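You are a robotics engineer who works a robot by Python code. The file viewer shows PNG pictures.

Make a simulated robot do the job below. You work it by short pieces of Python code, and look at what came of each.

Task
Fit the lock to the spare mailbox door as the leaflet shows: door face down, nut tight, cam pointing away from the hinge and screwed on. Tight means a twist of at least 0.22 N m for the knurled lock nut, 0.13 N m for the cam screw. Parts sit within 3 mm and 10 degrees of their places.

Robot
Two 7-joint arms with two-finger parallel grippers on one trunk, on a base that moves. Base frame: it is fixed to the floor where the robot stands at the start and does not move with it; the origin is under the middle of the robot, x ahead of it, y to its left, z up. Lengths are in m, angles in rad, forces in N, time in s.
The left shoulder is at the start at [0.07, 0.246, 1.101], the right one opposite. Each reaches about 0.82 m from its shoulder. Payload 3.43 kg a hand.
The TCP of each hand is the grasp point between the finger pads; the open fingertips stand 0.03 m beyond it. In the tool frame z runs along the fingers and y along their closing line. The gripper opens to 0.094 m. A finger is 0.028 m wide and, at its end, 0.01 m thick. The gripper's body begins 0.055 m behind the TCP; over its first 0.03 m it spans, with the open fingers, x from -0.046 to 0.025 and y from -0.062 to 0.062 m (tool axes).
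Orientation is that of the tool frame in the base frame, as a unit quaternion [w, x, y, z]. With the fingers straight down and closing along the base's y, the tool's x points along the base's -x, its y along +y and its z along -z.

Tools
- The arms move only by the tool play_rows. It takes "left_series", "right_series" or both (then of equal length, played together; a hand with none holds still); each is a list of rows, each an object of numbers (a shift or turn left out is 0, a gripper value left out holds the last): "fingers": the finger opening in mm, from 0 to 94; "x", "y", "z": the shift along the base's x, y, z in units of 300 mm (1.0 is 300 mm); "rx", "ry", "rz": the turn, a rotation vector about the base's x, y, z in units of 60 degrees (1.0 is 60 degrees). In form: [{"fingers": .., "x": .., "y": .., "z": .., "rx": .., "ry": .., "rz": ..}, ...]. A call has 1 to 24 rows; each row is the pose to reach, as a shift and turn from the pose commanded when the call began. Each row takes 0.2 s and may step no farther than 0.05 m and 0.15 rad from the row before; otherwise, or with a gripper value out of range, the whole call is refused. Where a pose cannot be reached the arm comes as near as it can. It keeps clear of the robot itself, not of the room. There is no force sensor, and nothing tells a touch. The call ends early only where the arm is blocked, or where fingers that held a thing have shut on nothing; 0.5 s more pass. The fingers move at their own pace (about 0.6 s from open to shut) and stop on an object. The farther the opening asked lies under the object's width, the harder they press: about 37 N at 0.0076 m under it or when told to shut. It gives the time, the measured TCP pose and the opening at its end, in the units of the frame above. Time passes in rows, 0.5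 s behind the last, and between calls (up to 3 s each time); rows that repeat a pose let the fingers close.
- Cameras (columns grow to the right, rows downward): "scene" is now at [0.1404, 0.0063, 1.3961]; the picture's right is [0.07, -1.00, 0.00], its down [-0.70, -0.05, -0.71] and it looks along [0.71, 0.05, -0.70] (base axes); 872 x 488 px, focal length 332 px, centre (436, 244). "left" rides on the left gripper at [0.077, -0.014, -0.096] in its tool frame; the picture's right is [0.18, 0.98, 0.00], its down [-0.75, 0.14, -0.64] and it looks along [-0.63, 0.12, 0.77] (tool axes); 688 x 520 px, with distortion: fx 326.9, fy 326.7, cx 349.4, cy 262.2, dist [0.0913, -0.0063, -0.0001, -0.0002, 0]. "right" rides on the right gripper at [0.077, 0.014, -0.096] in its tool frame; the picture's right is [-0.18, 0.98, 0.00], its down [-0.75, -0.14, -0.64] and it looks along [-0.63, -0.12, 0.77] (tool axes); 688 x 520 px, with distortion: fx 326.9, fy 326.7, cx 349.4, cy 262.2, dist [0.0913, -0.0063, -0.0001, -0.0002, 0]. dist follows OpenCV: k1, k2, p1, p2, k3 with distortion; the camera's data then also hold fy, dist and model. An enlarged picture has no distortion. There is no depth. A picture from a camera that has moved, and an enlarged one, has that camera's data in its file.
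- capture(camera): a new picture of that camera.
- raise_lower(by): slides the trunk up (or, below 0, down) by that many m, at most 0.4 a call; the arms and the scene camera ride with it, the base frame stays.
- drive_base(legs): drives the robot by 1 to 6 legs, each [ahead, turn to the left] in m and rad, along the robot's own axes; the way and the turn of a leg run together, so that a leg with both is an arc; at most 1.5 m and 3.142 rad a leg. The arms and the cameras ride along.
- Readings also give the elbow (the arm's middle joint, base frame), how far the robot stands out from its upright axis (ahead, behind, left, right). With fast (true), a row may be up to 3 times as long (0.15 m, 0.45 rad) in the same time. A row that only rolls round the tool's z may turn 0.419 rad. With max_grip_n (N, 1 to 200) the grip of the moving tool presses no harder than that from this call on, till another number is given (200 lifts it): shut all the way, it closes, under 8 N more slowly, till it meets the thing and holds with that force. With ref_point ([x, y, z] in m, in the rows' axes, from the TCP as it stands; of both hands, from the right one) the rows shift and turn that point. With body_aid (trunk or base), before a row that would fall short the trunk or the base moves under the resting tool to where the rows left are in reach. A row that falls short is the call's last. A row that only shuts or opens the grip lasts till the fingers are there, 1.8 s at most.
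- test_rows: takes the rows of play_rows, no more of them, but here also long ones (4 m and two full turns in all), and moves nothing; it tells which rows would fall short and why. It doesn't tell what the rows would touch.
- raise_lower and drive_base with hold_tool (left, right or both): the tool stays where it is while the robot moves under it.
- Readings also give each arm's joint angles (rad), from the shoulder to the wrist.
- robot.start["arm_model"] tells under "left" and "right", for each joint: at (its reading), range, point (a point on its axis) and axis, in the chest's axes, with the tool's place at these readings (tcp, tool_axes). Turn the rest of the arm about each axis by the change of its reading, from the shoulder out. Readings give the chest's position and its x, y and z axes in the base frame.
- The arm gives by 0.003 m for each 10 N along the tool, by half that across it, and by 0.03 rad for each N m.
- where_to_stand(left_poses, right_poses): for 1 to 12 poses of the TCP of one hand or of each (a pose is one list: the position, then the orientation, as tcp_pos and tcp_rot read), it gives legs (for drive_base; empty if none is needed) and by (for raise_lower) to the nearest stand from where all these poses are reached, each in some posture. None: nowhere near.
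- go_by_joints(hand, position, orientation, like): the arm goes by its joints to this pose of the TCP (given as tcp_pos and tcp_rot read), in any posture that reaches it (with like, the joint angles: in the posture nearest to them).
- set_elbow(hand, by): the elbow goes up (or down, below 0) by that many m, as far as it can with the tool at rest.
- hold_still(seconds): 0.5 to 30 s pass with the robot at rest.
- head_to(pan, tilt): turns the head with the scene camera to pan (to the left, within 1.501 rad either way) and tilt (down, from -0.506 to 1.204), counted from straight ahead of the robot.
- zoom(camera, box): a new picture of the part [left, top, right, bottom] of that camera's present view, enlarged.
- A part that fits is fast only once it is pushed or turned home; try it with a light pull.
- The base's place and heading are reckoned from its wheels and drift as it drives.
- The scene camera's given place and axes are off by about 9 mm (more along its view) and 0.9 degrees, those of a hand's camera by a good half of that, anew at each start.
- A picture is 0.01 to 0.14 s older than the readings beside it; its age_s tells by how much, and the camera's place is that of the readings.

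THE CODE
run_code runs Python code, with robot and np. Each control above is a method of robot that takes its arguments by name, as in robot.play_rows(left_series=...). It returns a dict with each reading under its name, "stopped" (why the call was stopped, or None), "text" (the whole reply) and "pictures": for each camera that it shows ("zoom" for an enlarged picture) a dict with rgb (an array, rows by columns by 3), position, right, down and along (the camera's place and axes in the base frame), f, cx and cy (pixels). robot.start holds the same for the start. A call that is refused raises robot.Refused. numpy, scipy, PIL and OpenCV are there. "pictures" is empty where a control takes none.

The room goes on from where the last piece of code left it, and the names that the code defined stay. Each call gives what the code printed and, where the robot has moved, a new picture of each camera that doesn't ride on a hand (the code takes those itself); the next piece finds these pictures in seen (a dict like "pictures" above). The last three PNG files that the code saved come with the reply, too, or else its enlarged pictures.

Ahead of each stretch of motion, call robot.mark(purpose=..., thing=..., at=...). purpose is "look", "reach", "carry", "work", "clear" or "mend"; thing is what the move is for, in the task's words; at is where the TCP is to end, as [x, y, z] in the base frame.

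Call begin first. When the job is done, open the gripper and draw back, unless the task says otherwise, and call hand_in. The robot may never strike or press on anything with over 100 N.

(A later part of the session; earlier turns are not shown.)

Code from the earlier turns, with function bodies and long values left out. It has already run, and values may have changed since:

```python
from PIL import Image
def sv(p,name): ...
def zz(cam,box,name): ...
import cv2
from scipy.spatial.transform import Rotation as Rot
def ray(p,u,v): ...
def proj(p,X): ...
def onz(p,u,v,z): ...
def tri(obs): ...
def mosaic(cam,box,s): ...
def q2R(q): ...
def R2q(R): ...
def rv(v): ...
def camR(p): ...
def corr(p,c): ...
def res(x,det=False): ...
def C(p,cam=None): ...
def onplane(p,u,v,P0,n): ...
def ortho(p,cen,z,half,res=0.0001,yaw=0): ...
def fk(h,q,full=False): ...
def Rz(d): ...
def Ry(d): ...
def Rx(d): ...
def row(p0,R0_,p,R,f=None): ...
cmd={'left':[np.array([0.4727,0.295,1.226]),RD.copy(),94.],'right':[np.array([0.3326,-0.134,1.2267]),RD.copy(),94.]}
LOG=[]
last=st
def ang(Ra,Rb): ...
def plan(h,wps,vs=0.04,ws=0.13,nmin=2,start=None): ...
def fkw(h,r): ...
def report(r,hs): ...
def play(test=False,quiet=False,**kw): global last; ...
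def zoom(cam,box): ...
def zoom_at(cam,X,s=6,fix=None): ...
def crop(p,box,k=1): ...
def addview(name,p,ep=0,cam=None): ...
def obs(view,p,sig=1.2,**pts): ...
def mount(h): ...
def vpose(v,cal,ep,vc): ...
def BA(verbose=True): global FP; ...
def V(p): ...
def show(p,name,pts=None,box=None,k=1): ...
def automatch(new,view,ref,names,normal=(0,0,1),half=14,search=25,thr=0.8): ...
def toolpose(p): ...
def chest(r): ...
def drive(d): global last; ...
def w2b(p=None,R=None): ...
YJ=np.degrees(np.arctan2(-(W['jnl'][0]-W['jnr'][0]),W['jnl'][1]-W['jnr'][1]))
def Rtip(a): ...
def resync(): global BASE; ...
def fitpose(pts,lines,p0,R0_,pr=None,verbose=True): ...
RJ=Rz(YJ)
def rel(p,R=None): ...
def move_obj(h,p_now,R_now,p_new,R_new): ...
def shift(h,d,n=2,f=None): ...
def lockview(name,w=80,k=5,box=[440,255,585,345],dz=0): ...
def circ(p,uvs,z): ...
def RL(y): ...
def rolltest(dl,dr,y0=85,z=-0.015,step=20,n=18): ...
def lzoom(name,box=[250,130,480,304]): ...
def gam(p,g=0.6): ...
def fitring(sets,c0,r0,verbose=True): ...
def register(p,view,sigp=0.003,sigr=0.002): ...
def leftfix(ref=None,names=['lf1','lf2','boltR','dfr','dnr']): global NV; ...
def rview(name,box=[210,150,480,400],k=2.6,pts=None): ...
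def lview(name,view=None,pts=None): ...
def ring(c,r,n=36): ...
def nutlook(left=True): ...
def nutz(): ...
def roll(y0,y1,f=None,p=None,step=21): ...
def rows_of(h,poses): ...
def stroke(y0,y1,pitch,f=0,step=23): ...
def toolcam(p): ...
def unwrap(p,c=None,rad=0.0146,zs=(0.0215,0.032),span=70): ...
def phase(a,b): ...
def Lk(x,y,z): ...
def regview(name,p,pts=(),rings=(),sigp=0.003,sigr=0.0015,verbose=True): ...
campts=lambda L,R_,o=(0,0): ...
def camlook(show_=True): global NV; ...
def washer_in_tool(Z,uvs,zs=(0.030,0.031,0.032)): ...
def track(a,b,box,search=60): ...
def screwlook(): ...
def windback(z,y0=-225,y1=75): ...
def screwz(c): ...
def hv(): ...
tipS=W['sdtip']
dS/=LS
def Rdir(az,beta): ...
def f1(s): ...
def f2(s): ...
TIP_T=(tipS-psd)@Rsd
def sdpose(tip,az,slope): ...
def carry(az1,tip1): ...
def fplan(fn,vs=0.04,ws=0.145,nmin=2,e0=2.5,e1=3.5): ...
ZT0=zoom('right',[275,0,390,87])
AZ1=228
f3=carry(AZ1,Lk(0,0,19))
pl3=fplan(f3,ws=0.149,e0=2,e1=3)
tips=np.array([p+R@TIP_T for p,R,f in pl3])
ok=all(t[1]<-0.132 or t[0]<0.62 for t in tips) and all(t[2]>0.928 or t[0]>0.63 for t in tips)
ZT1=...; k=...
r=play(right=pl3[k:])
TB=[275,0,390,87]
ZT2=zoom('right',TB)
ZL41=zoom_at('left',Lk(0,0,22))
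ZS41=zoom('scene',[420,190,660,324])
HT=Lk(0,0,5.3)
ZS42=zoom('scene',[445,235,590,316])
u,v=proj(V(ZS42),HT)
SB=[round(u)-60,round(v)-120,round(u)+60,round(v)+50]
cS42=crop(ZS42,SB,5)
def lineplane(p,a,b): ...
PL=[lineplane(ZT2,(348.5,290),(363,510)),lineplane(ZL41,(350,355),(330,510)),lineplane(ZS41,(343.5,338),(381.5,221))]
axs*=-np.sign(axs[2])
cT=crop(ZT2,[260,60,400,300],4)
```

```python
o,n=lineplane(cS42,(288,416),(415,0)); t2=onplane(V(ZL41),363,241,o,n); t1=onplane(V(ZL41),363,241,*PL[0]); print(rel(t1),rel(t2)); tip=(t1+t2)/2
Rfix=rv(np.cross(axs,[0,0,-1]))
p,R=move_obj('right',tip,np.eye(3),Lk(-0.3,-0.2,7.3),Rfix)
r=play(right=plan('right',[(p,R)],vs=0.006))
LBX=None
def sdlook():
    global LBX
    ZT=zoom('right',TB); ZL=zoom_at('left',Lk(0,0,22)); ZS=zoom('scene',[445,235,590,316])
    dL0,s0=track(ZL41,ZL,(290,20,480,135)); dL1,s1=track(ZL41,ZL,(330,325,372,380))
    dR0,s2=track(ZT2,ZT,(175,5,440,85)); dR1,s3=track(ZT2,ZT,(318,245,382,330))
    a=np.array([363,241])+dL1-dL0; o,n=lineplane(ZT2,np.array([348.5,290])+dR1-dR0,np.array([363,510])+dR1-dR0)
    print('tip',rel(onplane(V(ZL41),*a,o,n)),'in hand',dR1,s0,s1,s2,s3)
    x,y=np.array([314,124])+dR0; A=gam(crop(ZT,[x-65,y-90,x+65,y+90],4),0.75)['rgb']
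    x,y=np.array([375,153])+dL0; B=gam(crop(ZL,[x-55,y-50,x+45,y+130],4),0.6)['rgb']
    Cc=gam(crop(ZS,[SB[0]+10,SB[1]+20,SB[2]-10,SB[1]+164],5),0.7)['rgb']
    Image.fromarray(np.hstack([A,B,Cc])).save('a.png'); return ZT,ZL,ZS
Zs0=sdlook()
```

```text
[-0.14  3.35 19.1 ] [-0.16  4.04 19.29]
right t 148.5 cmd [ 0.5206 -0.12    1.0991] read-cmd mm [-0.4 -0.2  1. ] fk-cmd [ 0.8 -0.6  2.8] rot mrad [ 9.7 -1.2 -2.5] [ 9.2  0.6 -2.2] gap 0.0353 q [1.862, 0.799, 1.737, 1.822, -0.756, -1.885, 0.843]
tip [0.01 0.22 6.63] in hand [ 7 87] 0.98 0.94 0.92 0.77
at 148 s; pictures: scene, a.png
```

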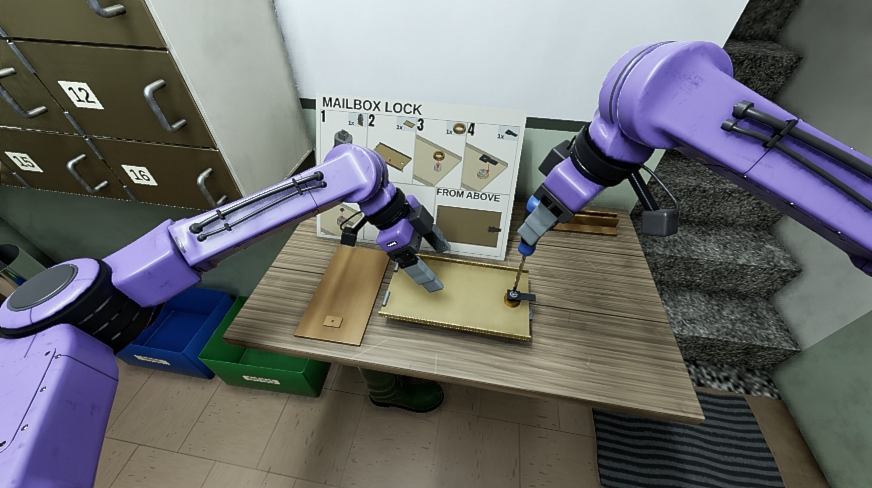

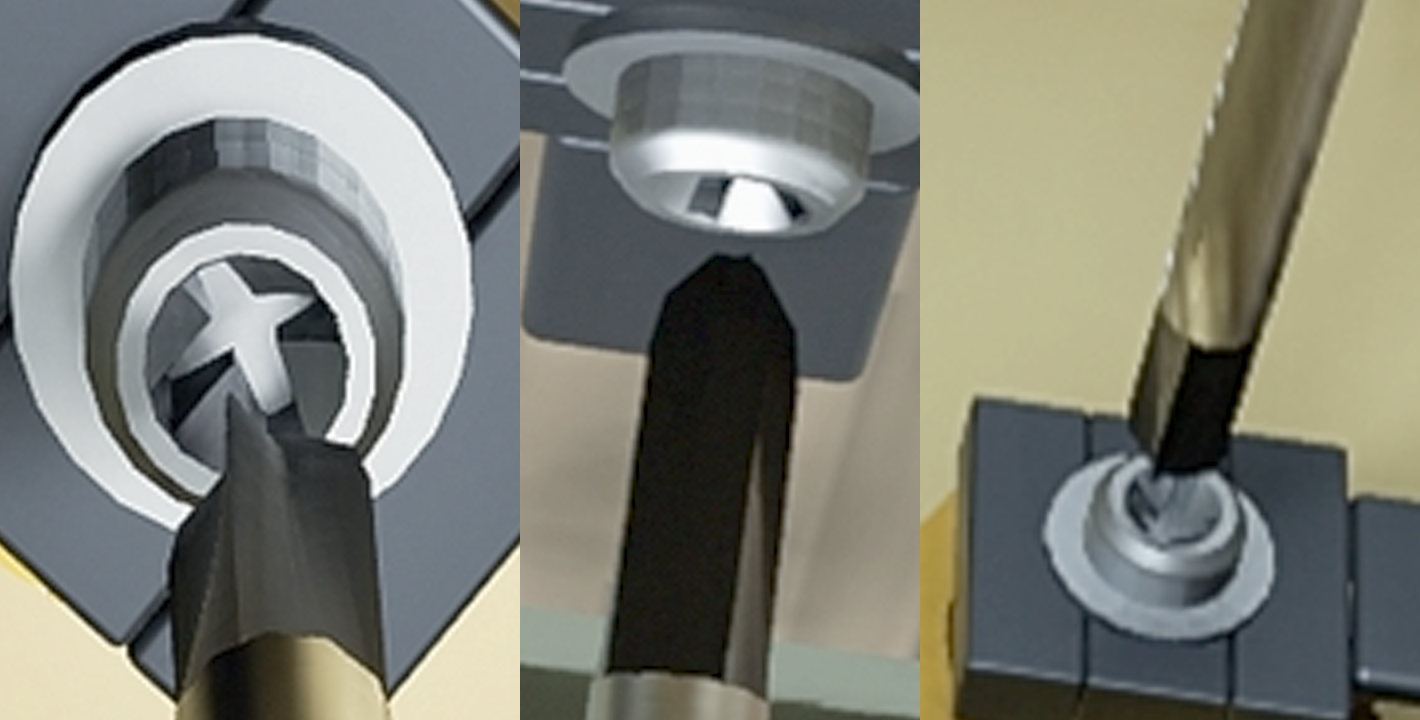

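```python
p0,R0r,_=cmd['right']; dd=RJ@[0,-0.0003,0]
PAX=w2b(Lk(0,0,2.3))[0]
robot.mark(purpose='work',thing='cam screw',at=(p0-[0,0,0.008]).tolist())
r=play(right=[(p0+dd+[0,0,z],R0r,0) for z in(-0.002,-0.0045,-0.0065,-0.0078)]); Zs1=sdlook(); R_in=r
```

```text
right t 149.5 cmd [ 0.5205 -0.1203  1.0913] read-cmd mm [-2.7 -0.9  4.2] fk-cmd [-1.9 -1.8  5.2] rot mrad [10.4 -7.7 -2.4] [ 8.6 -7.9 -0.9] gap 0.0353 q [1.854, 0.81, 1.733, 1.843, -0.778, -1.866, 0.838]
tip [-0.51 -0.64  0.9 ] in hand [  9 113] 0.97 0.93 0.87 0.72
at 150 s; pictures: scene, a.png
```

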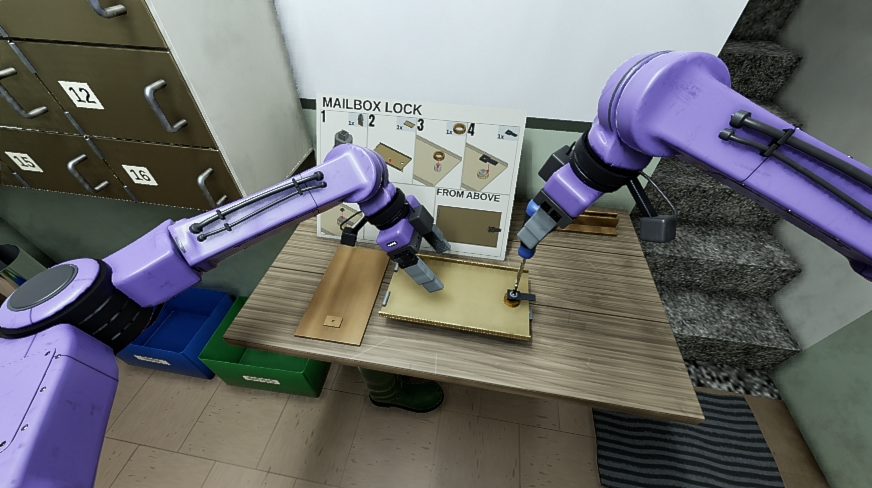

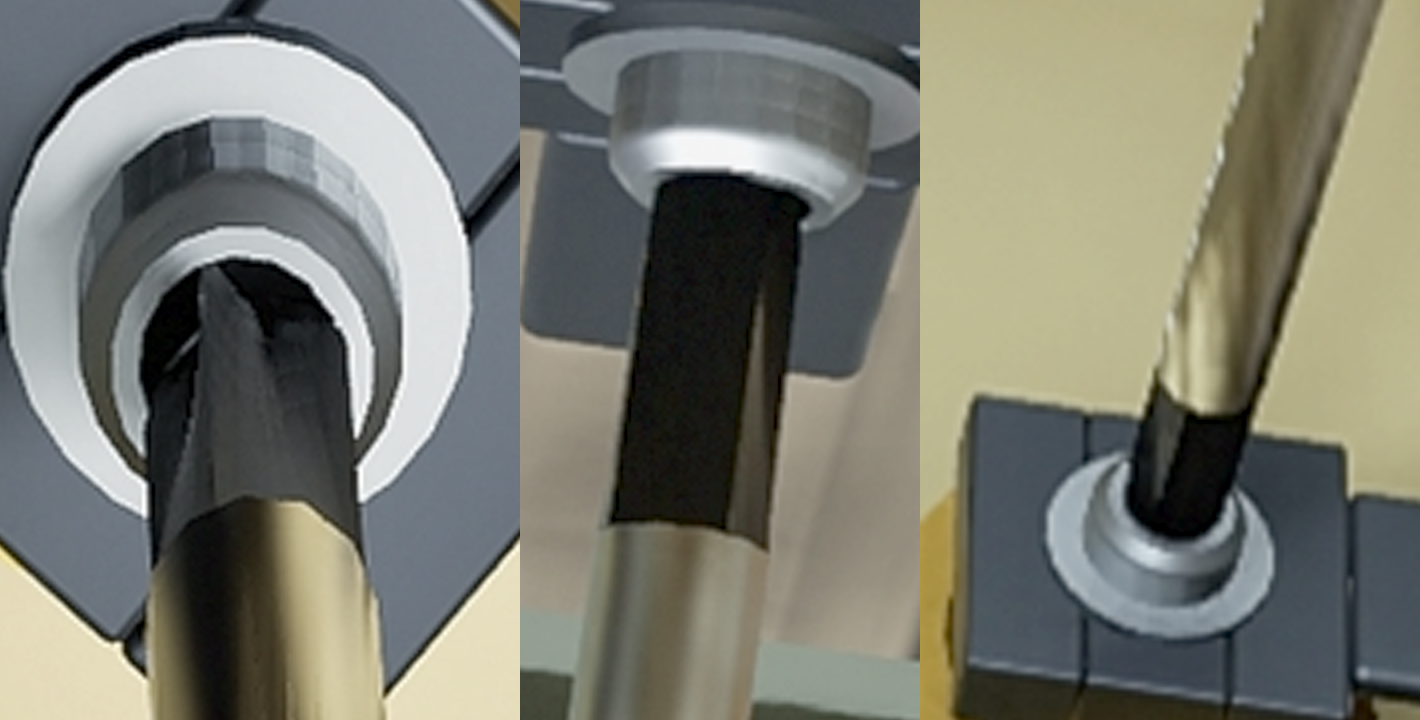

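```python
tp,tR=toolpose(ZT2); TIP_A=(tip-tp)@tR; AX_A=axs@tR; print(TIP_A,AX_A)
def sdturn(deg,dz=0,step=6):
    p0,R0_,_=cmd['right']; c=p0+R0_@TIP_A; a=R0_@AX_A; n=max(1,int(np.ceil(abs(deg)/step))); out=[]
    for i in range(1,n+1):
        D=rv(a*np.radians(deg*i/n)); out.append((c+D@(p0-c)+[0,0,dz*min(1,2*i/n)],D@R0_,0))
    return out
def sdshot():
    ZT=zoom('right',TB); H=zoom('right',[290,255,405,342]); ZL=zoom_at('left',Lk(0,0,22)); dL0,s0=track(ZL41,ZL,(290,20,480,135))
    x,y=np.array([375,153])+dL0
    return dict(ZT=ZT,H=H,ZL=ZL,r=last,im=np.vstack([gam(crop(ZT,[280,140,410,300],3.5),0.8)['rgb'],gam(crop(ZL,[x-65,y-50,x+65,y+95],3.5),0.6)['rgb'],crop(H,[60,60,630,330],0.8)['rgb'][:,:455]]))
SH=[sdshot()]
pl=sdturn(15,-0.001)
if 'every row' in play(test=True,right=pl):
    r=play(right=pl); SH.append(sdshot()); Image.fromarray(np.hstack([s['im'] for s in SH])).save('a.png')
```

```text
[0.0458 0.0019 0.1741] [0.3291 0.0087 0.9443]
3 rows: every row is in reach
right t 150.7 cmd [ 0.5181 -0.1176  1.0903] read-cmd mm [-2.1 -0.5  4.8] fk-cmd [-1.5 -1.5  5.7] rot mrad [ 6.7 -6.7  7.3] [ 7.3 -6.   8.4] gap 0.0353 q [1.915, 0.792, 1.672, 1.874, -0.822, -1.864, 1.127]
at 151 s; pictures: scene, a.png
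```

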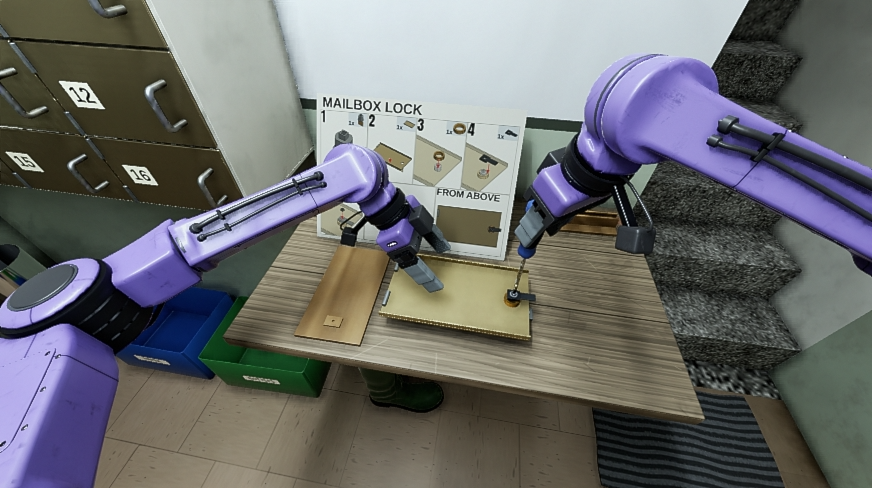

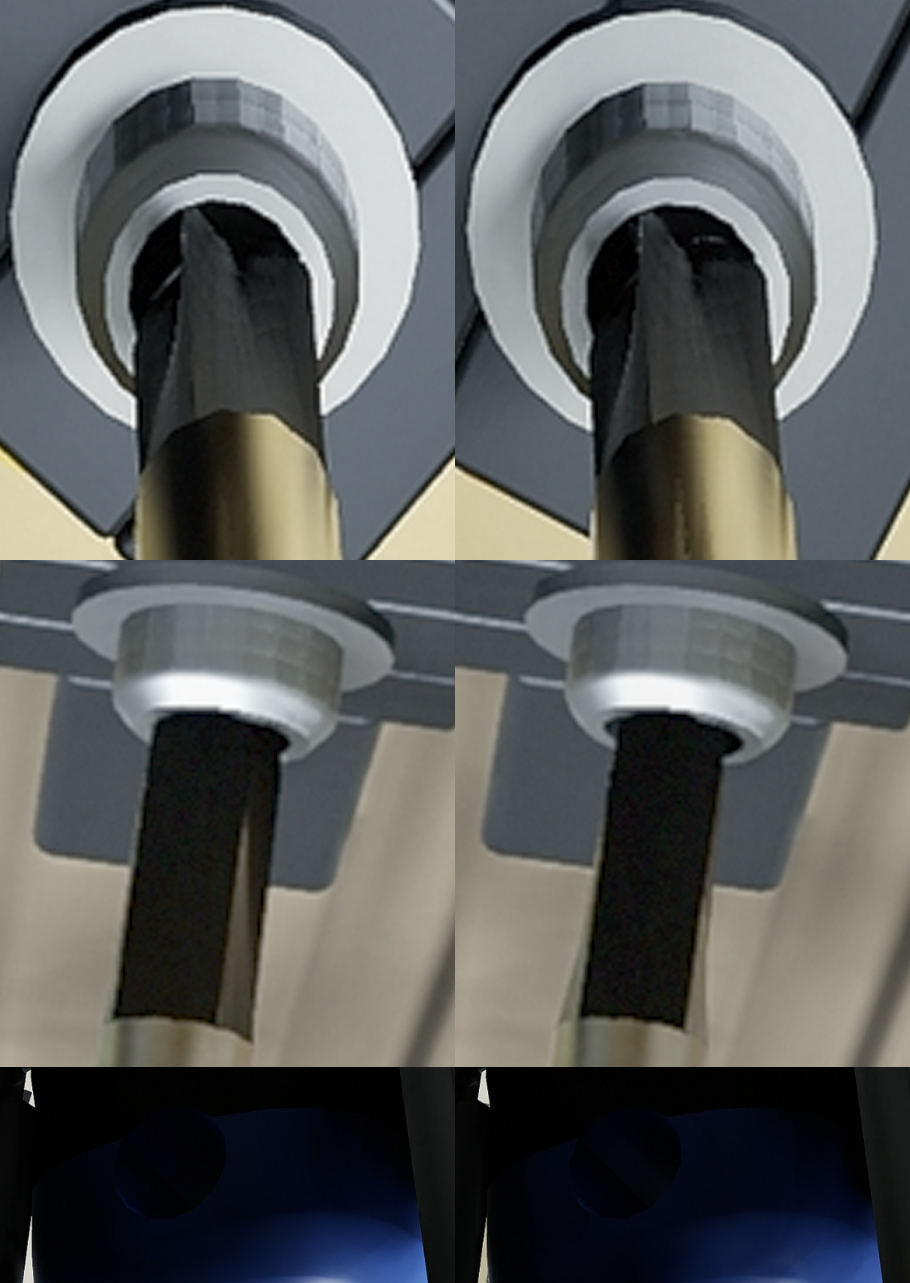

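```python
from scipy.ndimage import map_coordinates
def harm(Z,c0,z,rad,sign,angs):
    q=V(Z); g=cv2.cvtColor(np.asarray(Z['rgb'],np.uint8),cv2.COLOR_RGB2GRAY).astype(float); c=onz(q,*c0,z)
    az=np.arctan2(*(q['position']-c)[1::-1]); a=az+np.radians(np.arange(-angs,angs,1.)); rr=rad+np.linspace(-0.0005,0.0005,81)
    for it in range(3):
        X=c+np.stack([np.outer(np.cos(a),rr),np.outer(np.sin(a),rr),np.zeros((len(a),len(rr)))],-1); uv=proj(q,X.reshape(-1,3))
        I=map_coordinates(g,[uv[:,1],uv[:,0]],order=3).reshape(len(a),-1); G=np.maximum(sign*np.gradient(I,axis=1),0)**3; r_=(G*rr).sum(1)/G.sum(1)
        s=np.linalg.lstsq(np.c_[np.ones_like(a),np.cos(a),np.sin(a)],r_,rcond=None)[0]; c=c+[s[1],s[2],0]
    e=r_-np.polyval(np.polyfit(a-az,r_,8),a-az)
    F={n:(e*np.exp(1j*n*a)).mean() for n in range(10,33)}; n=max(F,key=lambda k:abs(F[k]))
    return 'r %.2f best n %d'%(s[0]*1e3,n),{k:(round(abs(F[k])*2e6),round(np.degrees(np.angle(F[k]))/k%(360/k),1)) for k in(n,16,20,24)}
def screwang(Z,cw_,ct_):
    print(harm(Z,cw_,Lk(0,0,1.3)[2],0.0066,-1,75)); print(harm(Z,ct_,HT[2],0.0036,-1,110))
screwang(ZT2,(311,104),(314,124.5))
screwang(SH[0]['ZT'],(341.5,205),(343,226)); screwang(SH[1]['ZT'],(341.5,206),(343,227))
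```

```text
('r 6.54 best n 24', {24: (21, np.float64(2.9)), 16: (1, np.float64(17.4)), 20: (4, np.float64(2.7))})
('r 3.66 best n 20', {20: (17, np.float64(8.7)), 16: (2, np.float64(2.5)), 24: (3, np.float64(13.3))})
('r 6.50 best n 24', {24: (22, np.float64(2.6)), 16: (1, np.float64(0.6)), 20: (5, np.float64(5.1))})
('r 3.61 best n 20', {20: (17, np.float64(8.9)), 16: (2, np.float64(1.7)), 24: (1, np.float64(10.0))})
('r 6.52 best n 24', {24: (19, np.float64(5.1)), 16: (0, np.float64(6.6)), 20: (3, np.float64(9.7))})
('r 3.62 best n 20', {20: (19, np.float64(14.4)), 16: (0, np.float64(9.2)), 24: (3, np.float64(0.6))})
at 151 s; pictures: none, as the robot has not moved
```

```python
pl=sdturn(12,-0.0007)
if 'every row' in play(test=True,right=pl):
    r=play(right=pl); SH.append(sdshot()); Image.fromarray(np.hstack([s['im'] for s in SH[-2:]])).save('a.png'); screwang(SH[-1]['ZT'],(341.5,206),(343,227))
```

```text
2 rows: every row is in reach
right t 151.6 cmd [ 0.5167 -0.115   1.0896] read-cmd mm [-2.2  0.2  5.9] fk-cmd [-1.6 -1.8  6.5] rot mrad [ 2.7 -8.2 17.8] [ 4.1 -8.3 14.3] gap 0.0353 q [1.99, 0.766, 1.595, 1.888, -0.838, -1.862, 1.356]
('r 6.53 best n 24', {24: (20, np.float64(8.9)), 16: (1, np.float64(0.2)), 20: (5, np.float64(16.9))})
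('r 3.63 best n 20', {20: (20, np.float64(2.9)), 16: (5, np.float64(2.7)), 24: (4, np.float64(3.6))})
at 152 s; pictures: scene, a.png
```

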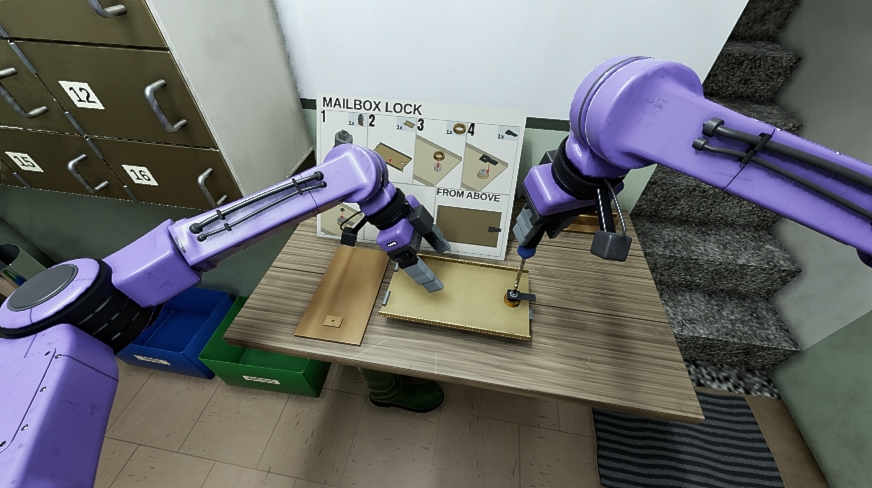

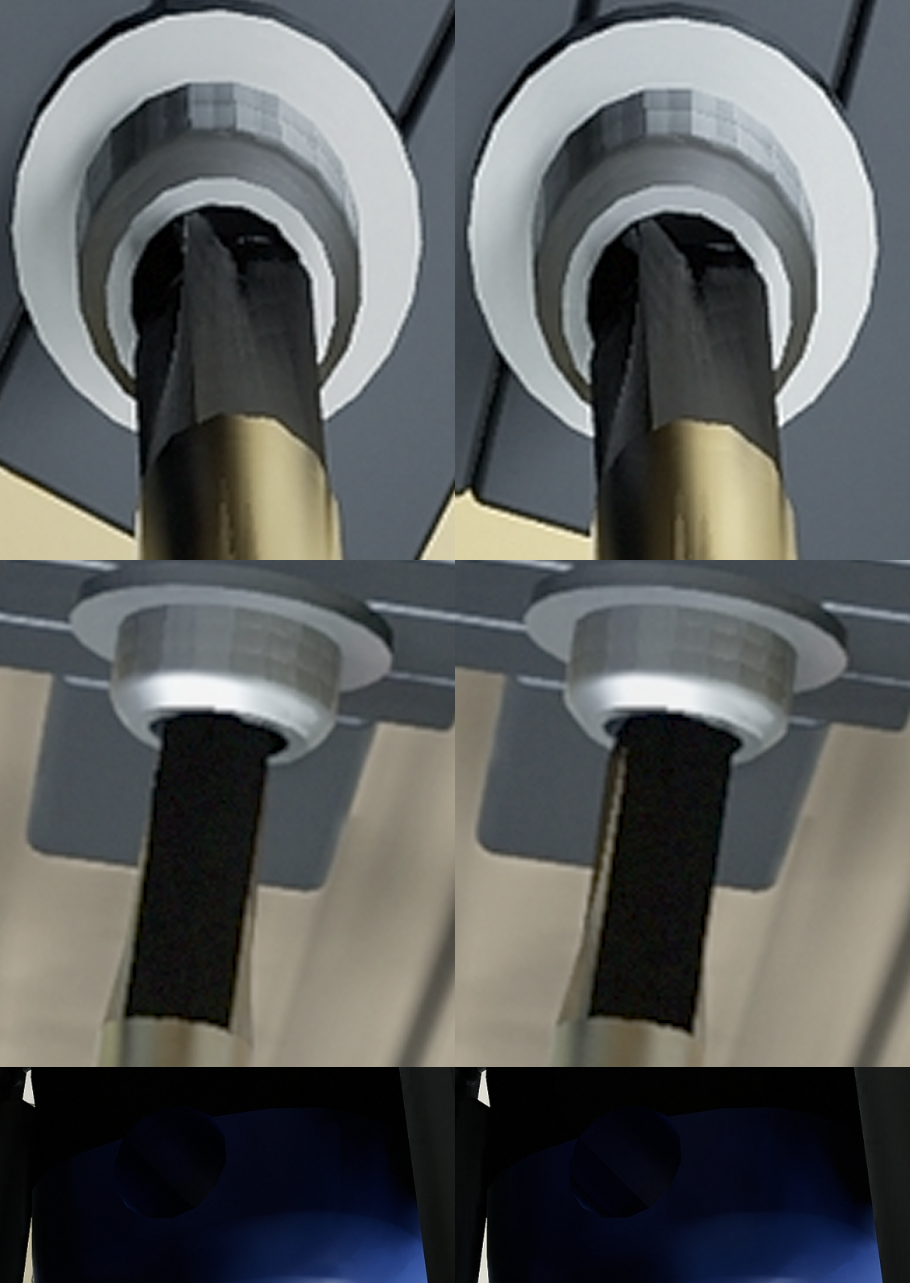

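```python
b=sdturn(-1.6)[-1]
robot.mark(purpose='clear',thing='cam screw',at=(b[0]+[0,0,0.02]).tolist())
r=play(right=[b]+[(b[0]+[0,0,z],b[1],0) for z in(0.002,0.005,0.010,0.016,0.021)])
ZT5=zoom('right',TB); sv(gam(ZT5,0.8),'a.png'); ZL45=zoom_at('left',Lk(0,0,8)); sv(gam(ZL45),'b.png')
```

```text
right t 153.2 cmd [ 0.5169 -0.1154  1.1106] read-cmd mm [-1.   0.1  0.9] fk-cmd [-0.5 -1.2  1.4] rot mrad [ 4.   2.3 -5.8] [ 3.8  3.5 -3.9] gap 0.0353 q [2.012, 0.747, 1.614, 1.843, -0.777, -1.911, 1.351]
at 153 s; pictures: scene, a.png, b.png
```

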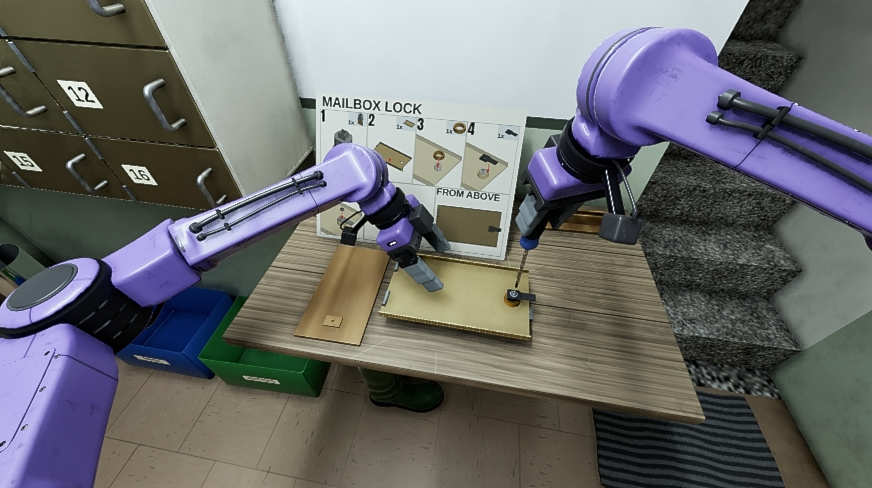

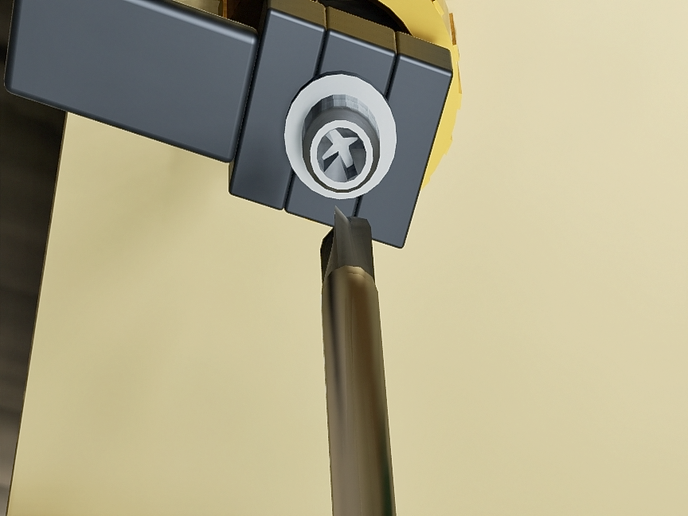

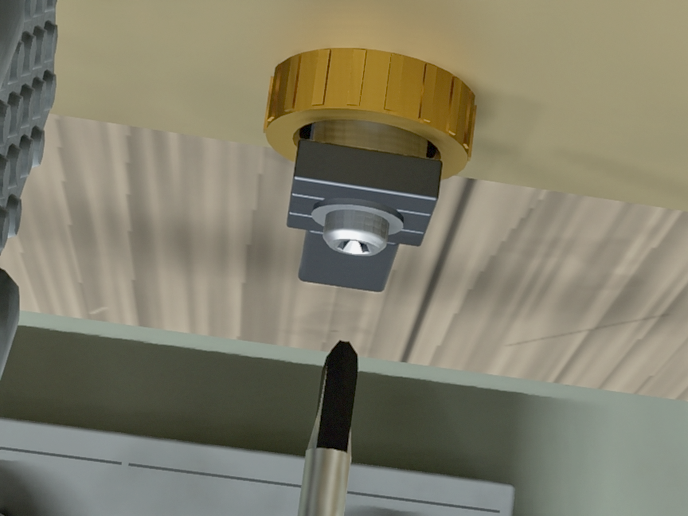

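```python
screwang(ZT5,(341,134),(341.5,155.5))
def jerr(h,c,r):
    q=r[h+'_joint angles']; p,R,pts,ax=fk(h,q,True); pf,Rf=fkw(h,r); Rm=q2R(r[h+'_tcp_rot'])
    e=np.r_[(pf+np.array(r[h+'_tcp_pos']))/2-c[h][0],0.6*Rot.from_matrix(Rf@c[h][1].T).as_rotvec()+0.4*Rot.from_matrix(Rm@c[h][1].T).as_rotvec()]
    J=np.vstack([np.cross(ax,p-pts).T,ax.T]); Wt=np.diag([1,1,1,1,3,3,3.])
    return np.round(Wt@np.linalg.pinv(J@Wt)@e*1e3,1),round(e[3:]@R[:,2]*1e3,1)
for c,r in LOG:
    if r['time_s']>138 or r['time_s']<26: print('R',r['time_s'],*jerr('right',c,r))
for c,r in LOG:
    if 55<r['time_s']<71 or 128<r['time_s']<135: print('L',r['time_s'],*jerr('left',c,r))
```

```text
('r 6.52 best n 24', {24: (22, np.float64(8.7)), 16: (3, np.float64(12.5)), 20: (4, np.float64(14.4))})
('r 3.63 best n 20', {20: (19, np.float64(3.3)), 16: (5, np.float64(0.9)), 24: (3, np.float64(6.0))})
R 3.2 [  1.5  -4.6   0.  -14.5  11.9 -11.6   2.3] 2.1
R 6.7 [  2.4 -23.5  -0.1 -41.2  16.  -19.8  -1.8] 1.9
R 7.9 [ -1.9 -22.4  -0.6 -44.5   5.3  -8.4 -14.7] 0.8
R 13.7 [ 15.3   7.6   5.4   9.9  -4.4  39.6 -27.4] 1.8
R 15.0 [ 1.3  1.2  5.5  8.3 10.2 -3.3  1.2] 2.5
R 16.1 [2.  2.7 3.  6.8 4.9 0.9 0.7] 3.3
R 17.2 [ 1.7  2.   3.5  7.   4.9 -1.   2. ] 4.3
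R 18.3 [ 0.2  2.   4.1  8.6  6.9 -8.3  6. ] 4.6
R 21.0 [ 1.8  6.   3.4 11.2  6.  -1.9  0.2] 2.1
R 25.3 [ 1.   1.8  1.  -4.4 11.5 -7.8 -3. ] -0.0
R 139.2 [  3.2   7.8   0.5  11.6 -11.9  10.3   3.4] 0.4
R 140.9 [  5.   13.3   0.6  21.2 -15.   11.5   5.8] 0.5
R 142.4 [  5.9   7.7   1.6  11.8 -11.    2.3  10. ] 1.1
R 147.6 [ 0.8  6.1  1.8  3.2  4.1  3.7 -1.9] 2.2
R 148.5 [ 1.3  3.9  2.2 -1.3  2.7  6.1 -3.1] 4.3
R 149.5 [ 6.2 11.4  6.7 10.4  3.8  3.9  1.6] 1.7
R 150.7 [ 6.9  8.3  7.1  4.5  8.4  0.4 -8.4] -6.6
R 151.6 [  8.5   7.6   8.4   4.1   9.1  -2.1 -15.1] -14.5
R 153.2 [ 1.9  2.3  1.3 -0.2  6.4 -2.2  5. ] 5.9
L 56.0 [ 0.9 -4.1  0.5 -6.6  1.4  1.2 -0.7] -2.2
L 56.8 [ 1.1 -4.3  0.2 -5.8 -0.2  0.1  0.3] -1.7
L 60.8 [-4.1 -3.9 -1.5 -7.7 -2.4 -3.1  6.9] -5.8
L 62.7 [ 4.4  0.7  1.4 10.5 -9.2  6.7  5.3] 1.4
L 64.1 [ 2.7  0.8  0.9  8.9 -4.7  2.1  4.9] 2.1
L 65.5 [ 2.1  0.7  0.9  7.8 -2.9  2.6  6.9] -1.0
L 66.9 [ 0.1  1.6 -0.7  4.5  0.1 -0.4  9.2] -6.3
L 68.3 [ 1.2 -2.2 -0.1  2.   0.8 -3.8 13.1] -7.0
L 69.4 [-0.3 -5.8 -1.1 -7.2  2.6 -5.3 14.9] -13.8
L 70.2 [ 0.2 -4.1 -0.3 -2.9 -1.  -1.1  3.9] -2.2
L 128.3 [-4.5 -4.6 -1.4 -7.1  0.9 -7.7  7.9] -5.1
L 131.4 [-0.7 -4.1 -0.3 -4.2 -0.7  1.8  1. ] -2.0
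L 132.7 [ -0.2  -6.9  -0.3 -12.9   6.   -3.3  -2.2] -1.7
L 134.1 [-1.2  0.3 -0.3  0.8 -1.9  4.2 -2.9] 1.0
at 153 s; pictures: none, as the robot has not moved
```

```python
pc0,Rc0,_=cmd['right']; azc=np.degrees(np.arctan2(Rc0[1,0],Rc0[0,0]))%360; print(azc)
fb=carry(azc,Lk(0,0,19)); pe,Re,_=fb(1); dR=Rot.from_matrix(Rc0@Re.T).as_rotvec(); dP=pc0-pe; print(dP,dR)
def f4(s):
    p,R,f=fb(1-s); w=max(0,1-s/0.4)
    return p+dP*w+np.array([0,-0.002,0.0004])*s,rv(dR*w)@R@Ry(0.6*s),0
pl4=fplan(f4,ws=0.149,vs=0.04,e0=2,e1=3); print(len(pl4))
tips=np.array([p+R@TIP_A for p,R,f in pl4]); print(tips[-8:],pl4[-1][0],pl4[-1][1][:,2])
ok=all(t[1]<-0.132 or t[0]<0.62 for t in tips) and all(t[2]>0.926 or t[0]>0.63 for t in tips); print(ok)
s_end=0.955
pl4=fplan(lambda s:f4(s*s_end),ws=0.149,vs=0.04,e0=2,e1=2); print(len(pl4),pl4[-1][0])
if ok and 'every row' in play(test=True,right=pl4):
    robot.mark(purpose='carry',thing='screwdriver',at=f4(1)[0].tolist())
    r=play(right=pl4); ZT6=zoom('right',TB); Image.fromarray(np.hstack([gam(z)['rgb'][:,200:500] for z in(ZT0,ZT1,ZT6)])).save('a.png')
```

```text
202.86602979689167
[-0.0011 -0.0001 -0.0002] [-0.0198  0.0046 -0.0047]
26
[[ 0.6677 -0.1648  0.9322]
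 [ 0.6841 -0.1556  0.9308]
 [ 0.6997 -0.1487  0.9298]
 [ 0.7143 -0.1445  0.928 ]
 [ 0.7274 -0.1433  0.9229]
 [ 0.7332 -0.1432  0.9002]
 [ 0.7334 -0.1429  0.8775]
 [ 0.7334 -0.1429  0.8652]] [ 0.6672 -0.3085  0.8893] [ 0.3338  0.8622 -0.3811]
True
25 [ 0.6672 -0.3084  0.9057]
25 rows: every row is in reach
right t 159.8 cmd [ 0.6672 -0.3084  0.9057] read-cmd mm [-1.9  0.5  1.4] fk-cmd [-1.5 -0.5  2.3] rot mrad [ 9.4 -5.3 -0.3] [ 8.4 -5.2 -2.4] gap 0.0315 q [1.555, 0.949, 1.187, 1.052, 0.278, -1.227, 1.719]
at 160 s; pictures: scene, a.png
```

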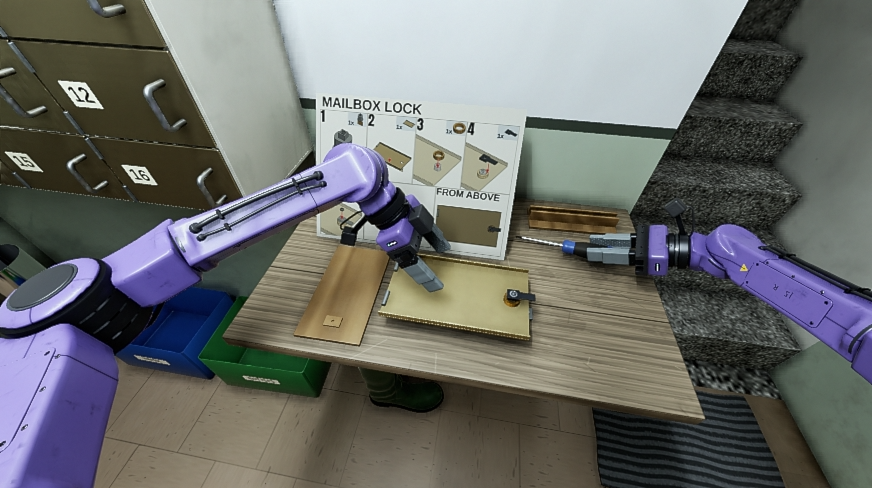

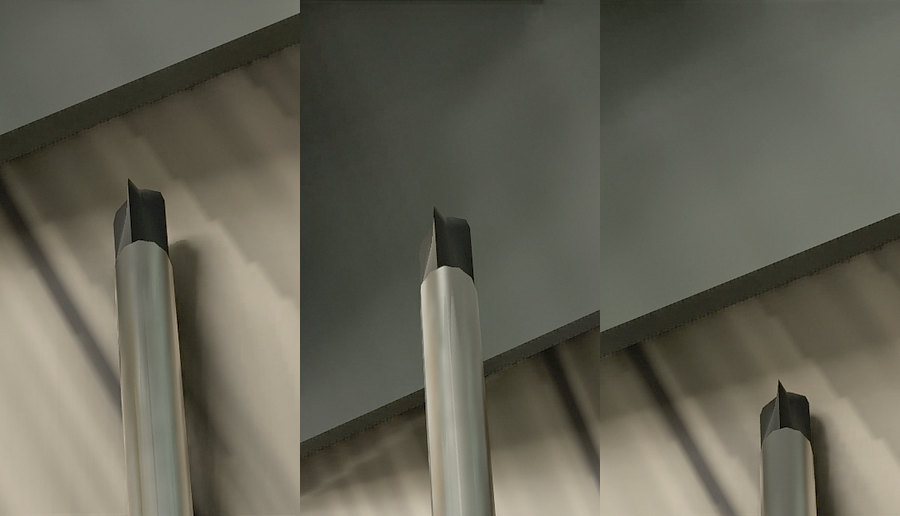

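```python
print([(r['time_s'],r['right_finger_gap']) for c,r in LOG[-3:]])
a=dict(robot.capture(camera='right')['pictures']['right']); a['cam']='right'; sv(a,'a.png')
Z=zoom('scene',[505,195,685,296]); sv(Z,'b.png')
```

```text
[(153.2, 0.0353), (159.1, 0.0315), (159.8, 0.0315)]
at 160 s; pictures: a.png, b.png
```

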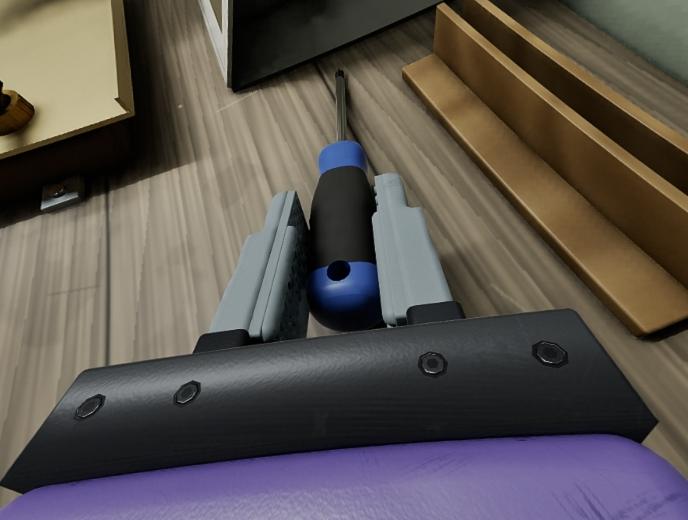

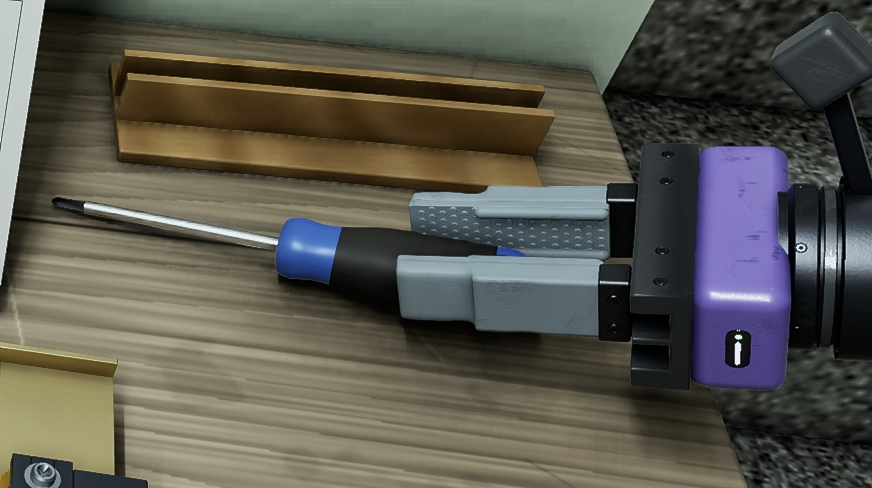

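```python
o,n=lineplane(a,(340,71),(344.5,295)); t_=onplane(V(Z),54,202,o,n); n_=onplane(V(Z),277,243.5,o,n); d_=(n_-t_)/np.linalg.norm(n_-t_)
h_=t_+0.165*d_; h0=tipS-0.165*dS; print(t_,n_,h_,h0,np.degrees(np.arcsin(d_[2])))
dz=float(np.clip(h_[2]-h0[2],0.010,0.018)); print(dz)
p0,R0r,_=cmd['right']; pe=p0+[0,0,-dz]-0.0015*dS
r=play(right=plan('right',[(pe,R0r)],vs=0.007)+[(pe,R0r,48)])
a=dict(robot.capture(camera='right')['pictures']['right']); sv(a,'a.png'); Z=zoom('scene',[505,195,685,296]); sv(Z,'b.png')
```

```text
[ 0.7307 -0.1413  0.862 ] [ 0.6929 -0.2335  0.8807] [ 0.6692 -0.2914  0.8924] [ 0.6706 -0.2948  0.8754] 10.604997290194365
0.0169599682838103
right t 161.0 cmd [ 0.6667 -0.3098  0.8888] read-cmd mm [-1.2  0.9  0.9] fk-cmd [-0.8  0.1  1.4] rot mrad [ 0.1  0.5 -1.1] [ 0.9 -0.4 -2.6] gap 0.0479 q [1.491, 0.935, 1.237, 1.019, 0.255, -1.232, 1.707]
at 161 s; pictures: scene, a.png, b.png
```

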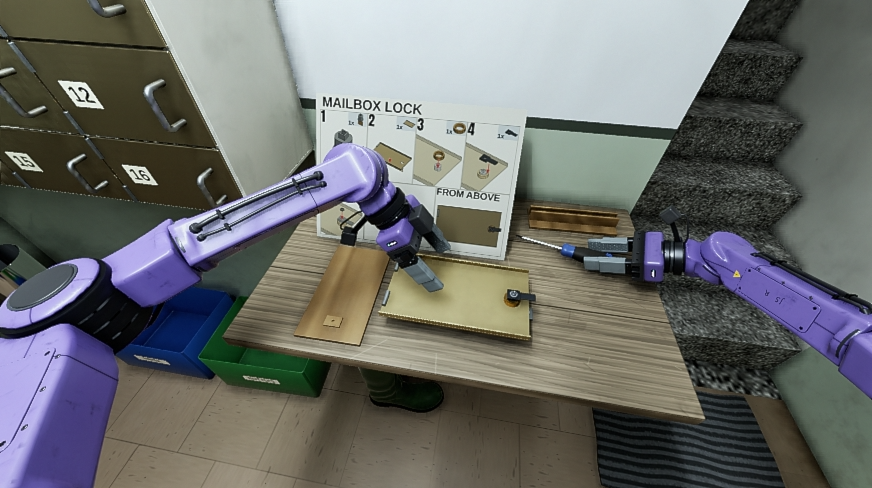

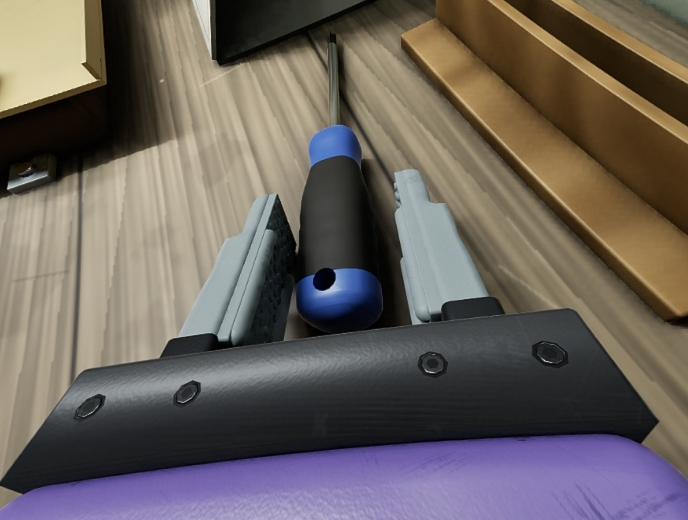

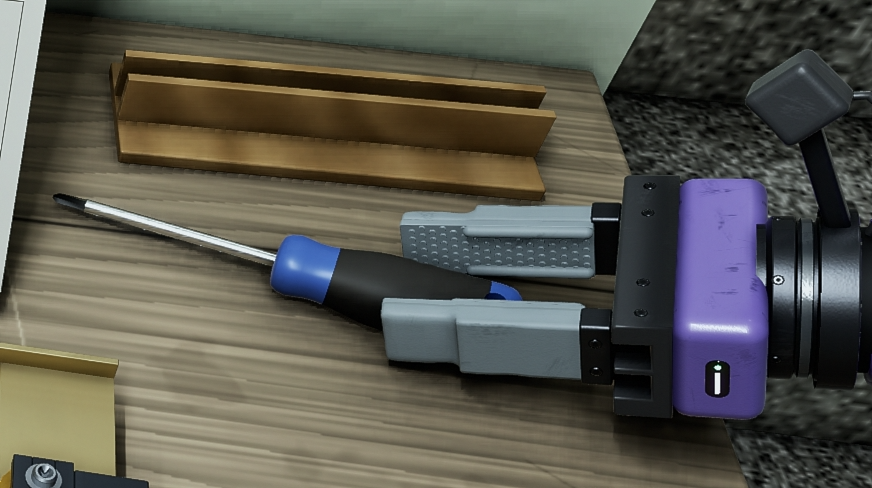

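```python
p0=cmd['right'][0]; q0=cmd['left'][0]
pr=plan('right',[(p0+[-0.001,-0.002,0.05],None,70),(p0+[-0.08,-0.03,0.16],None,94)],vs=0.03)
pl_=plan('left',[(q0+[-0.05,0.12,0.13],None,94)],vs=0.03)
if 'every row' in play(test=True,right=pr,left=pl_):
    robot.mark(purpose='clear',thing='screwdriver',at=pr[-1][0].tolist())
    r=play(right=pr,left=pl_)
    MF=mosaic('scene',[280,150,650,400],4); sv(MF,'a.png'); ZF,cF=lockview('b.png',w=140,k=2.8,dz=-0.006)
```

```text
8 rows: every row is in reach
left t 163.1 cmd [0.5066 0.1578 1.098 ] read-cmd mm [-1.3 -1.8 -1.9] fk-cmd [-1.7 -2.  -1.9] rot mrad [ 1.3 -2.3  3.6] [-0.2  2.6  4.1] gap 0.0923 q [1.67, 0.969, 1.868, 1.742, -0.422, -1.824, -0.206]
right t 163.1 cmd [ 0.5867 -0.3398  1.0488] read-cmd mm [-1.3  1.6  1.1] fk-cmd [-1.4  0.9  0.6] rot mrad [-2.8 -2.2 -6.8] [-4.   1.5 -5.5] gap 0.0926 q [1.979, 1.328, 1.141, 1.496, 0.009, -1.274, 2.121]
at 163 s; pictures: scene, a.png, b.png
```

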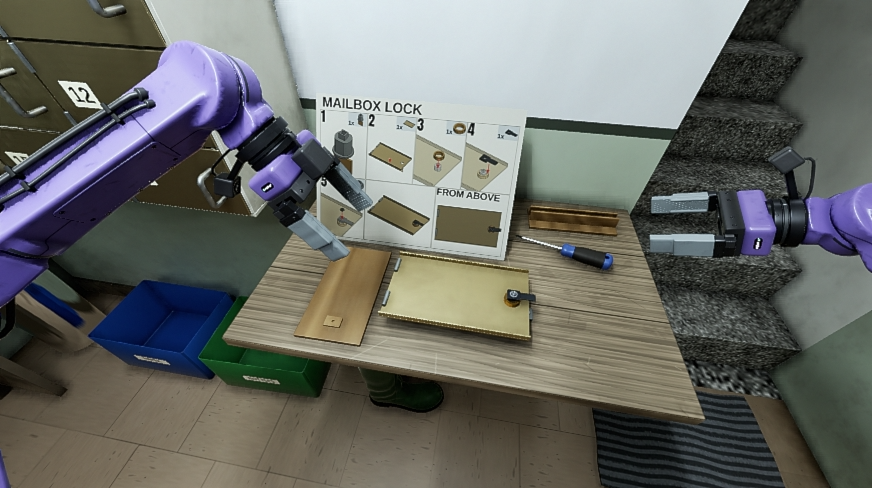

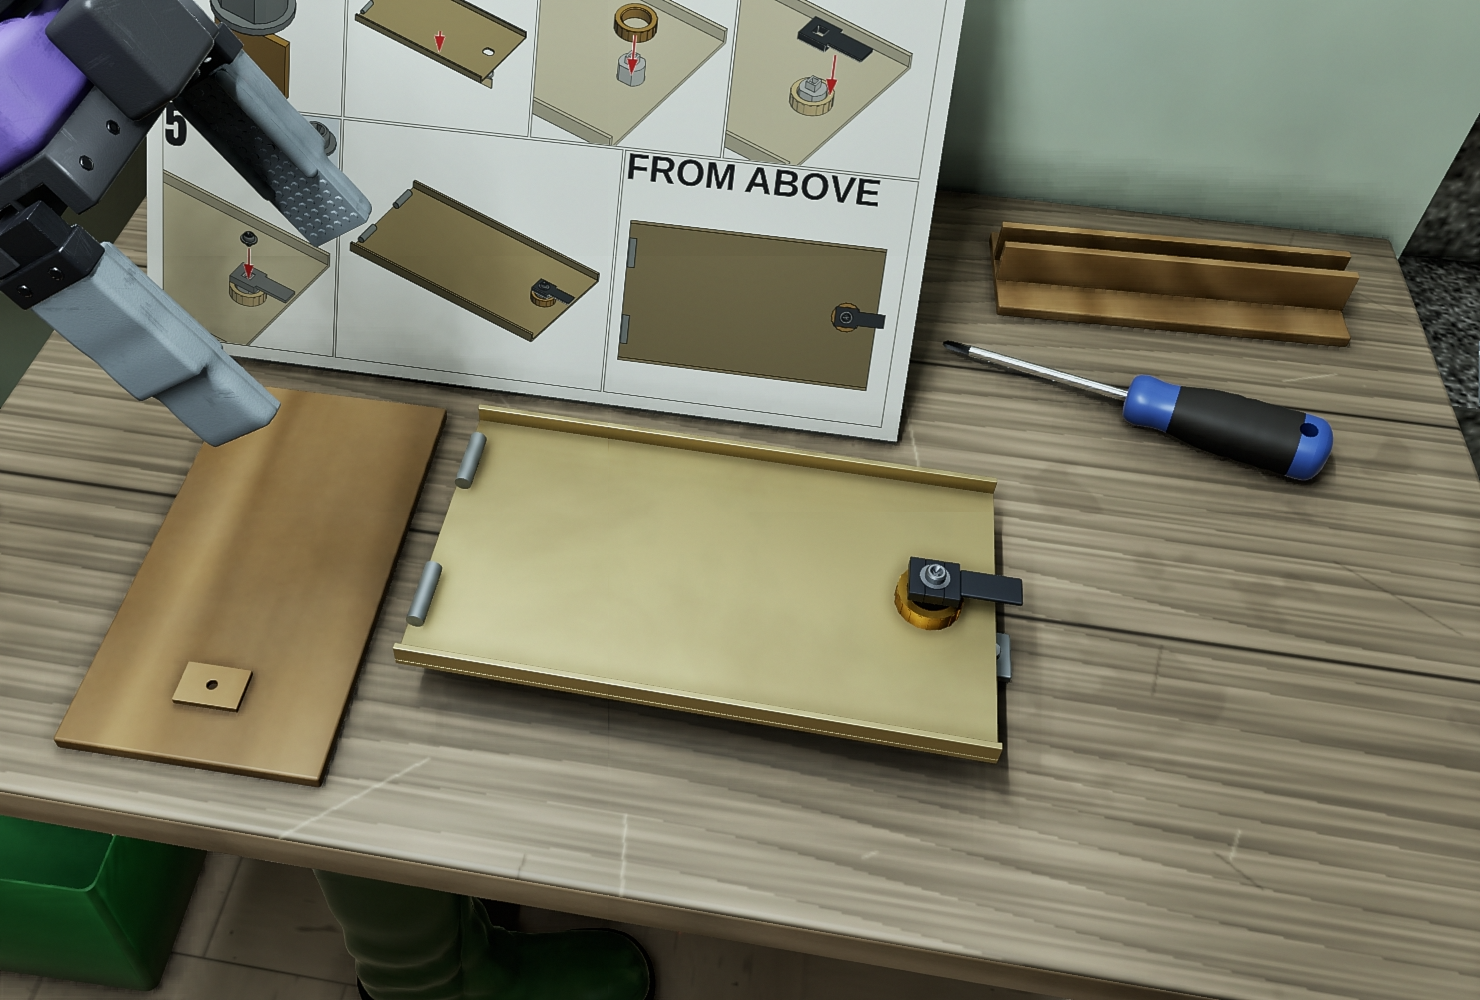

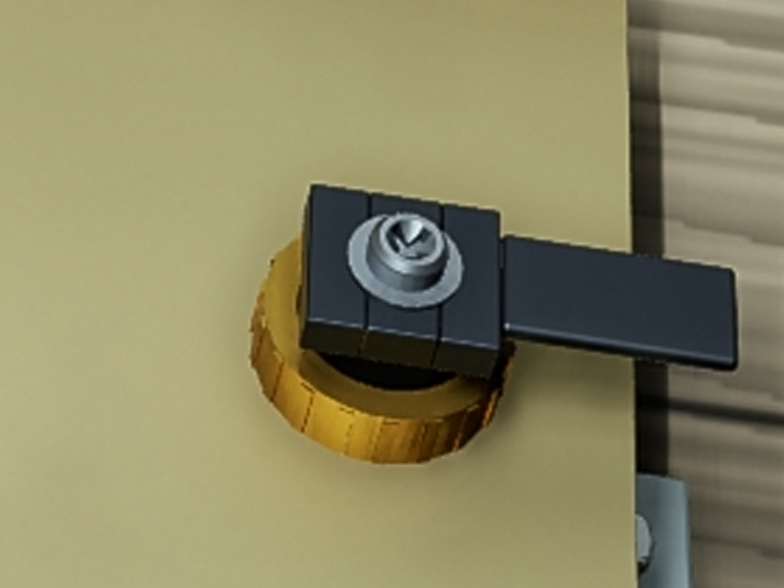

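Request:
hand_in()

```text
Handed in.
```

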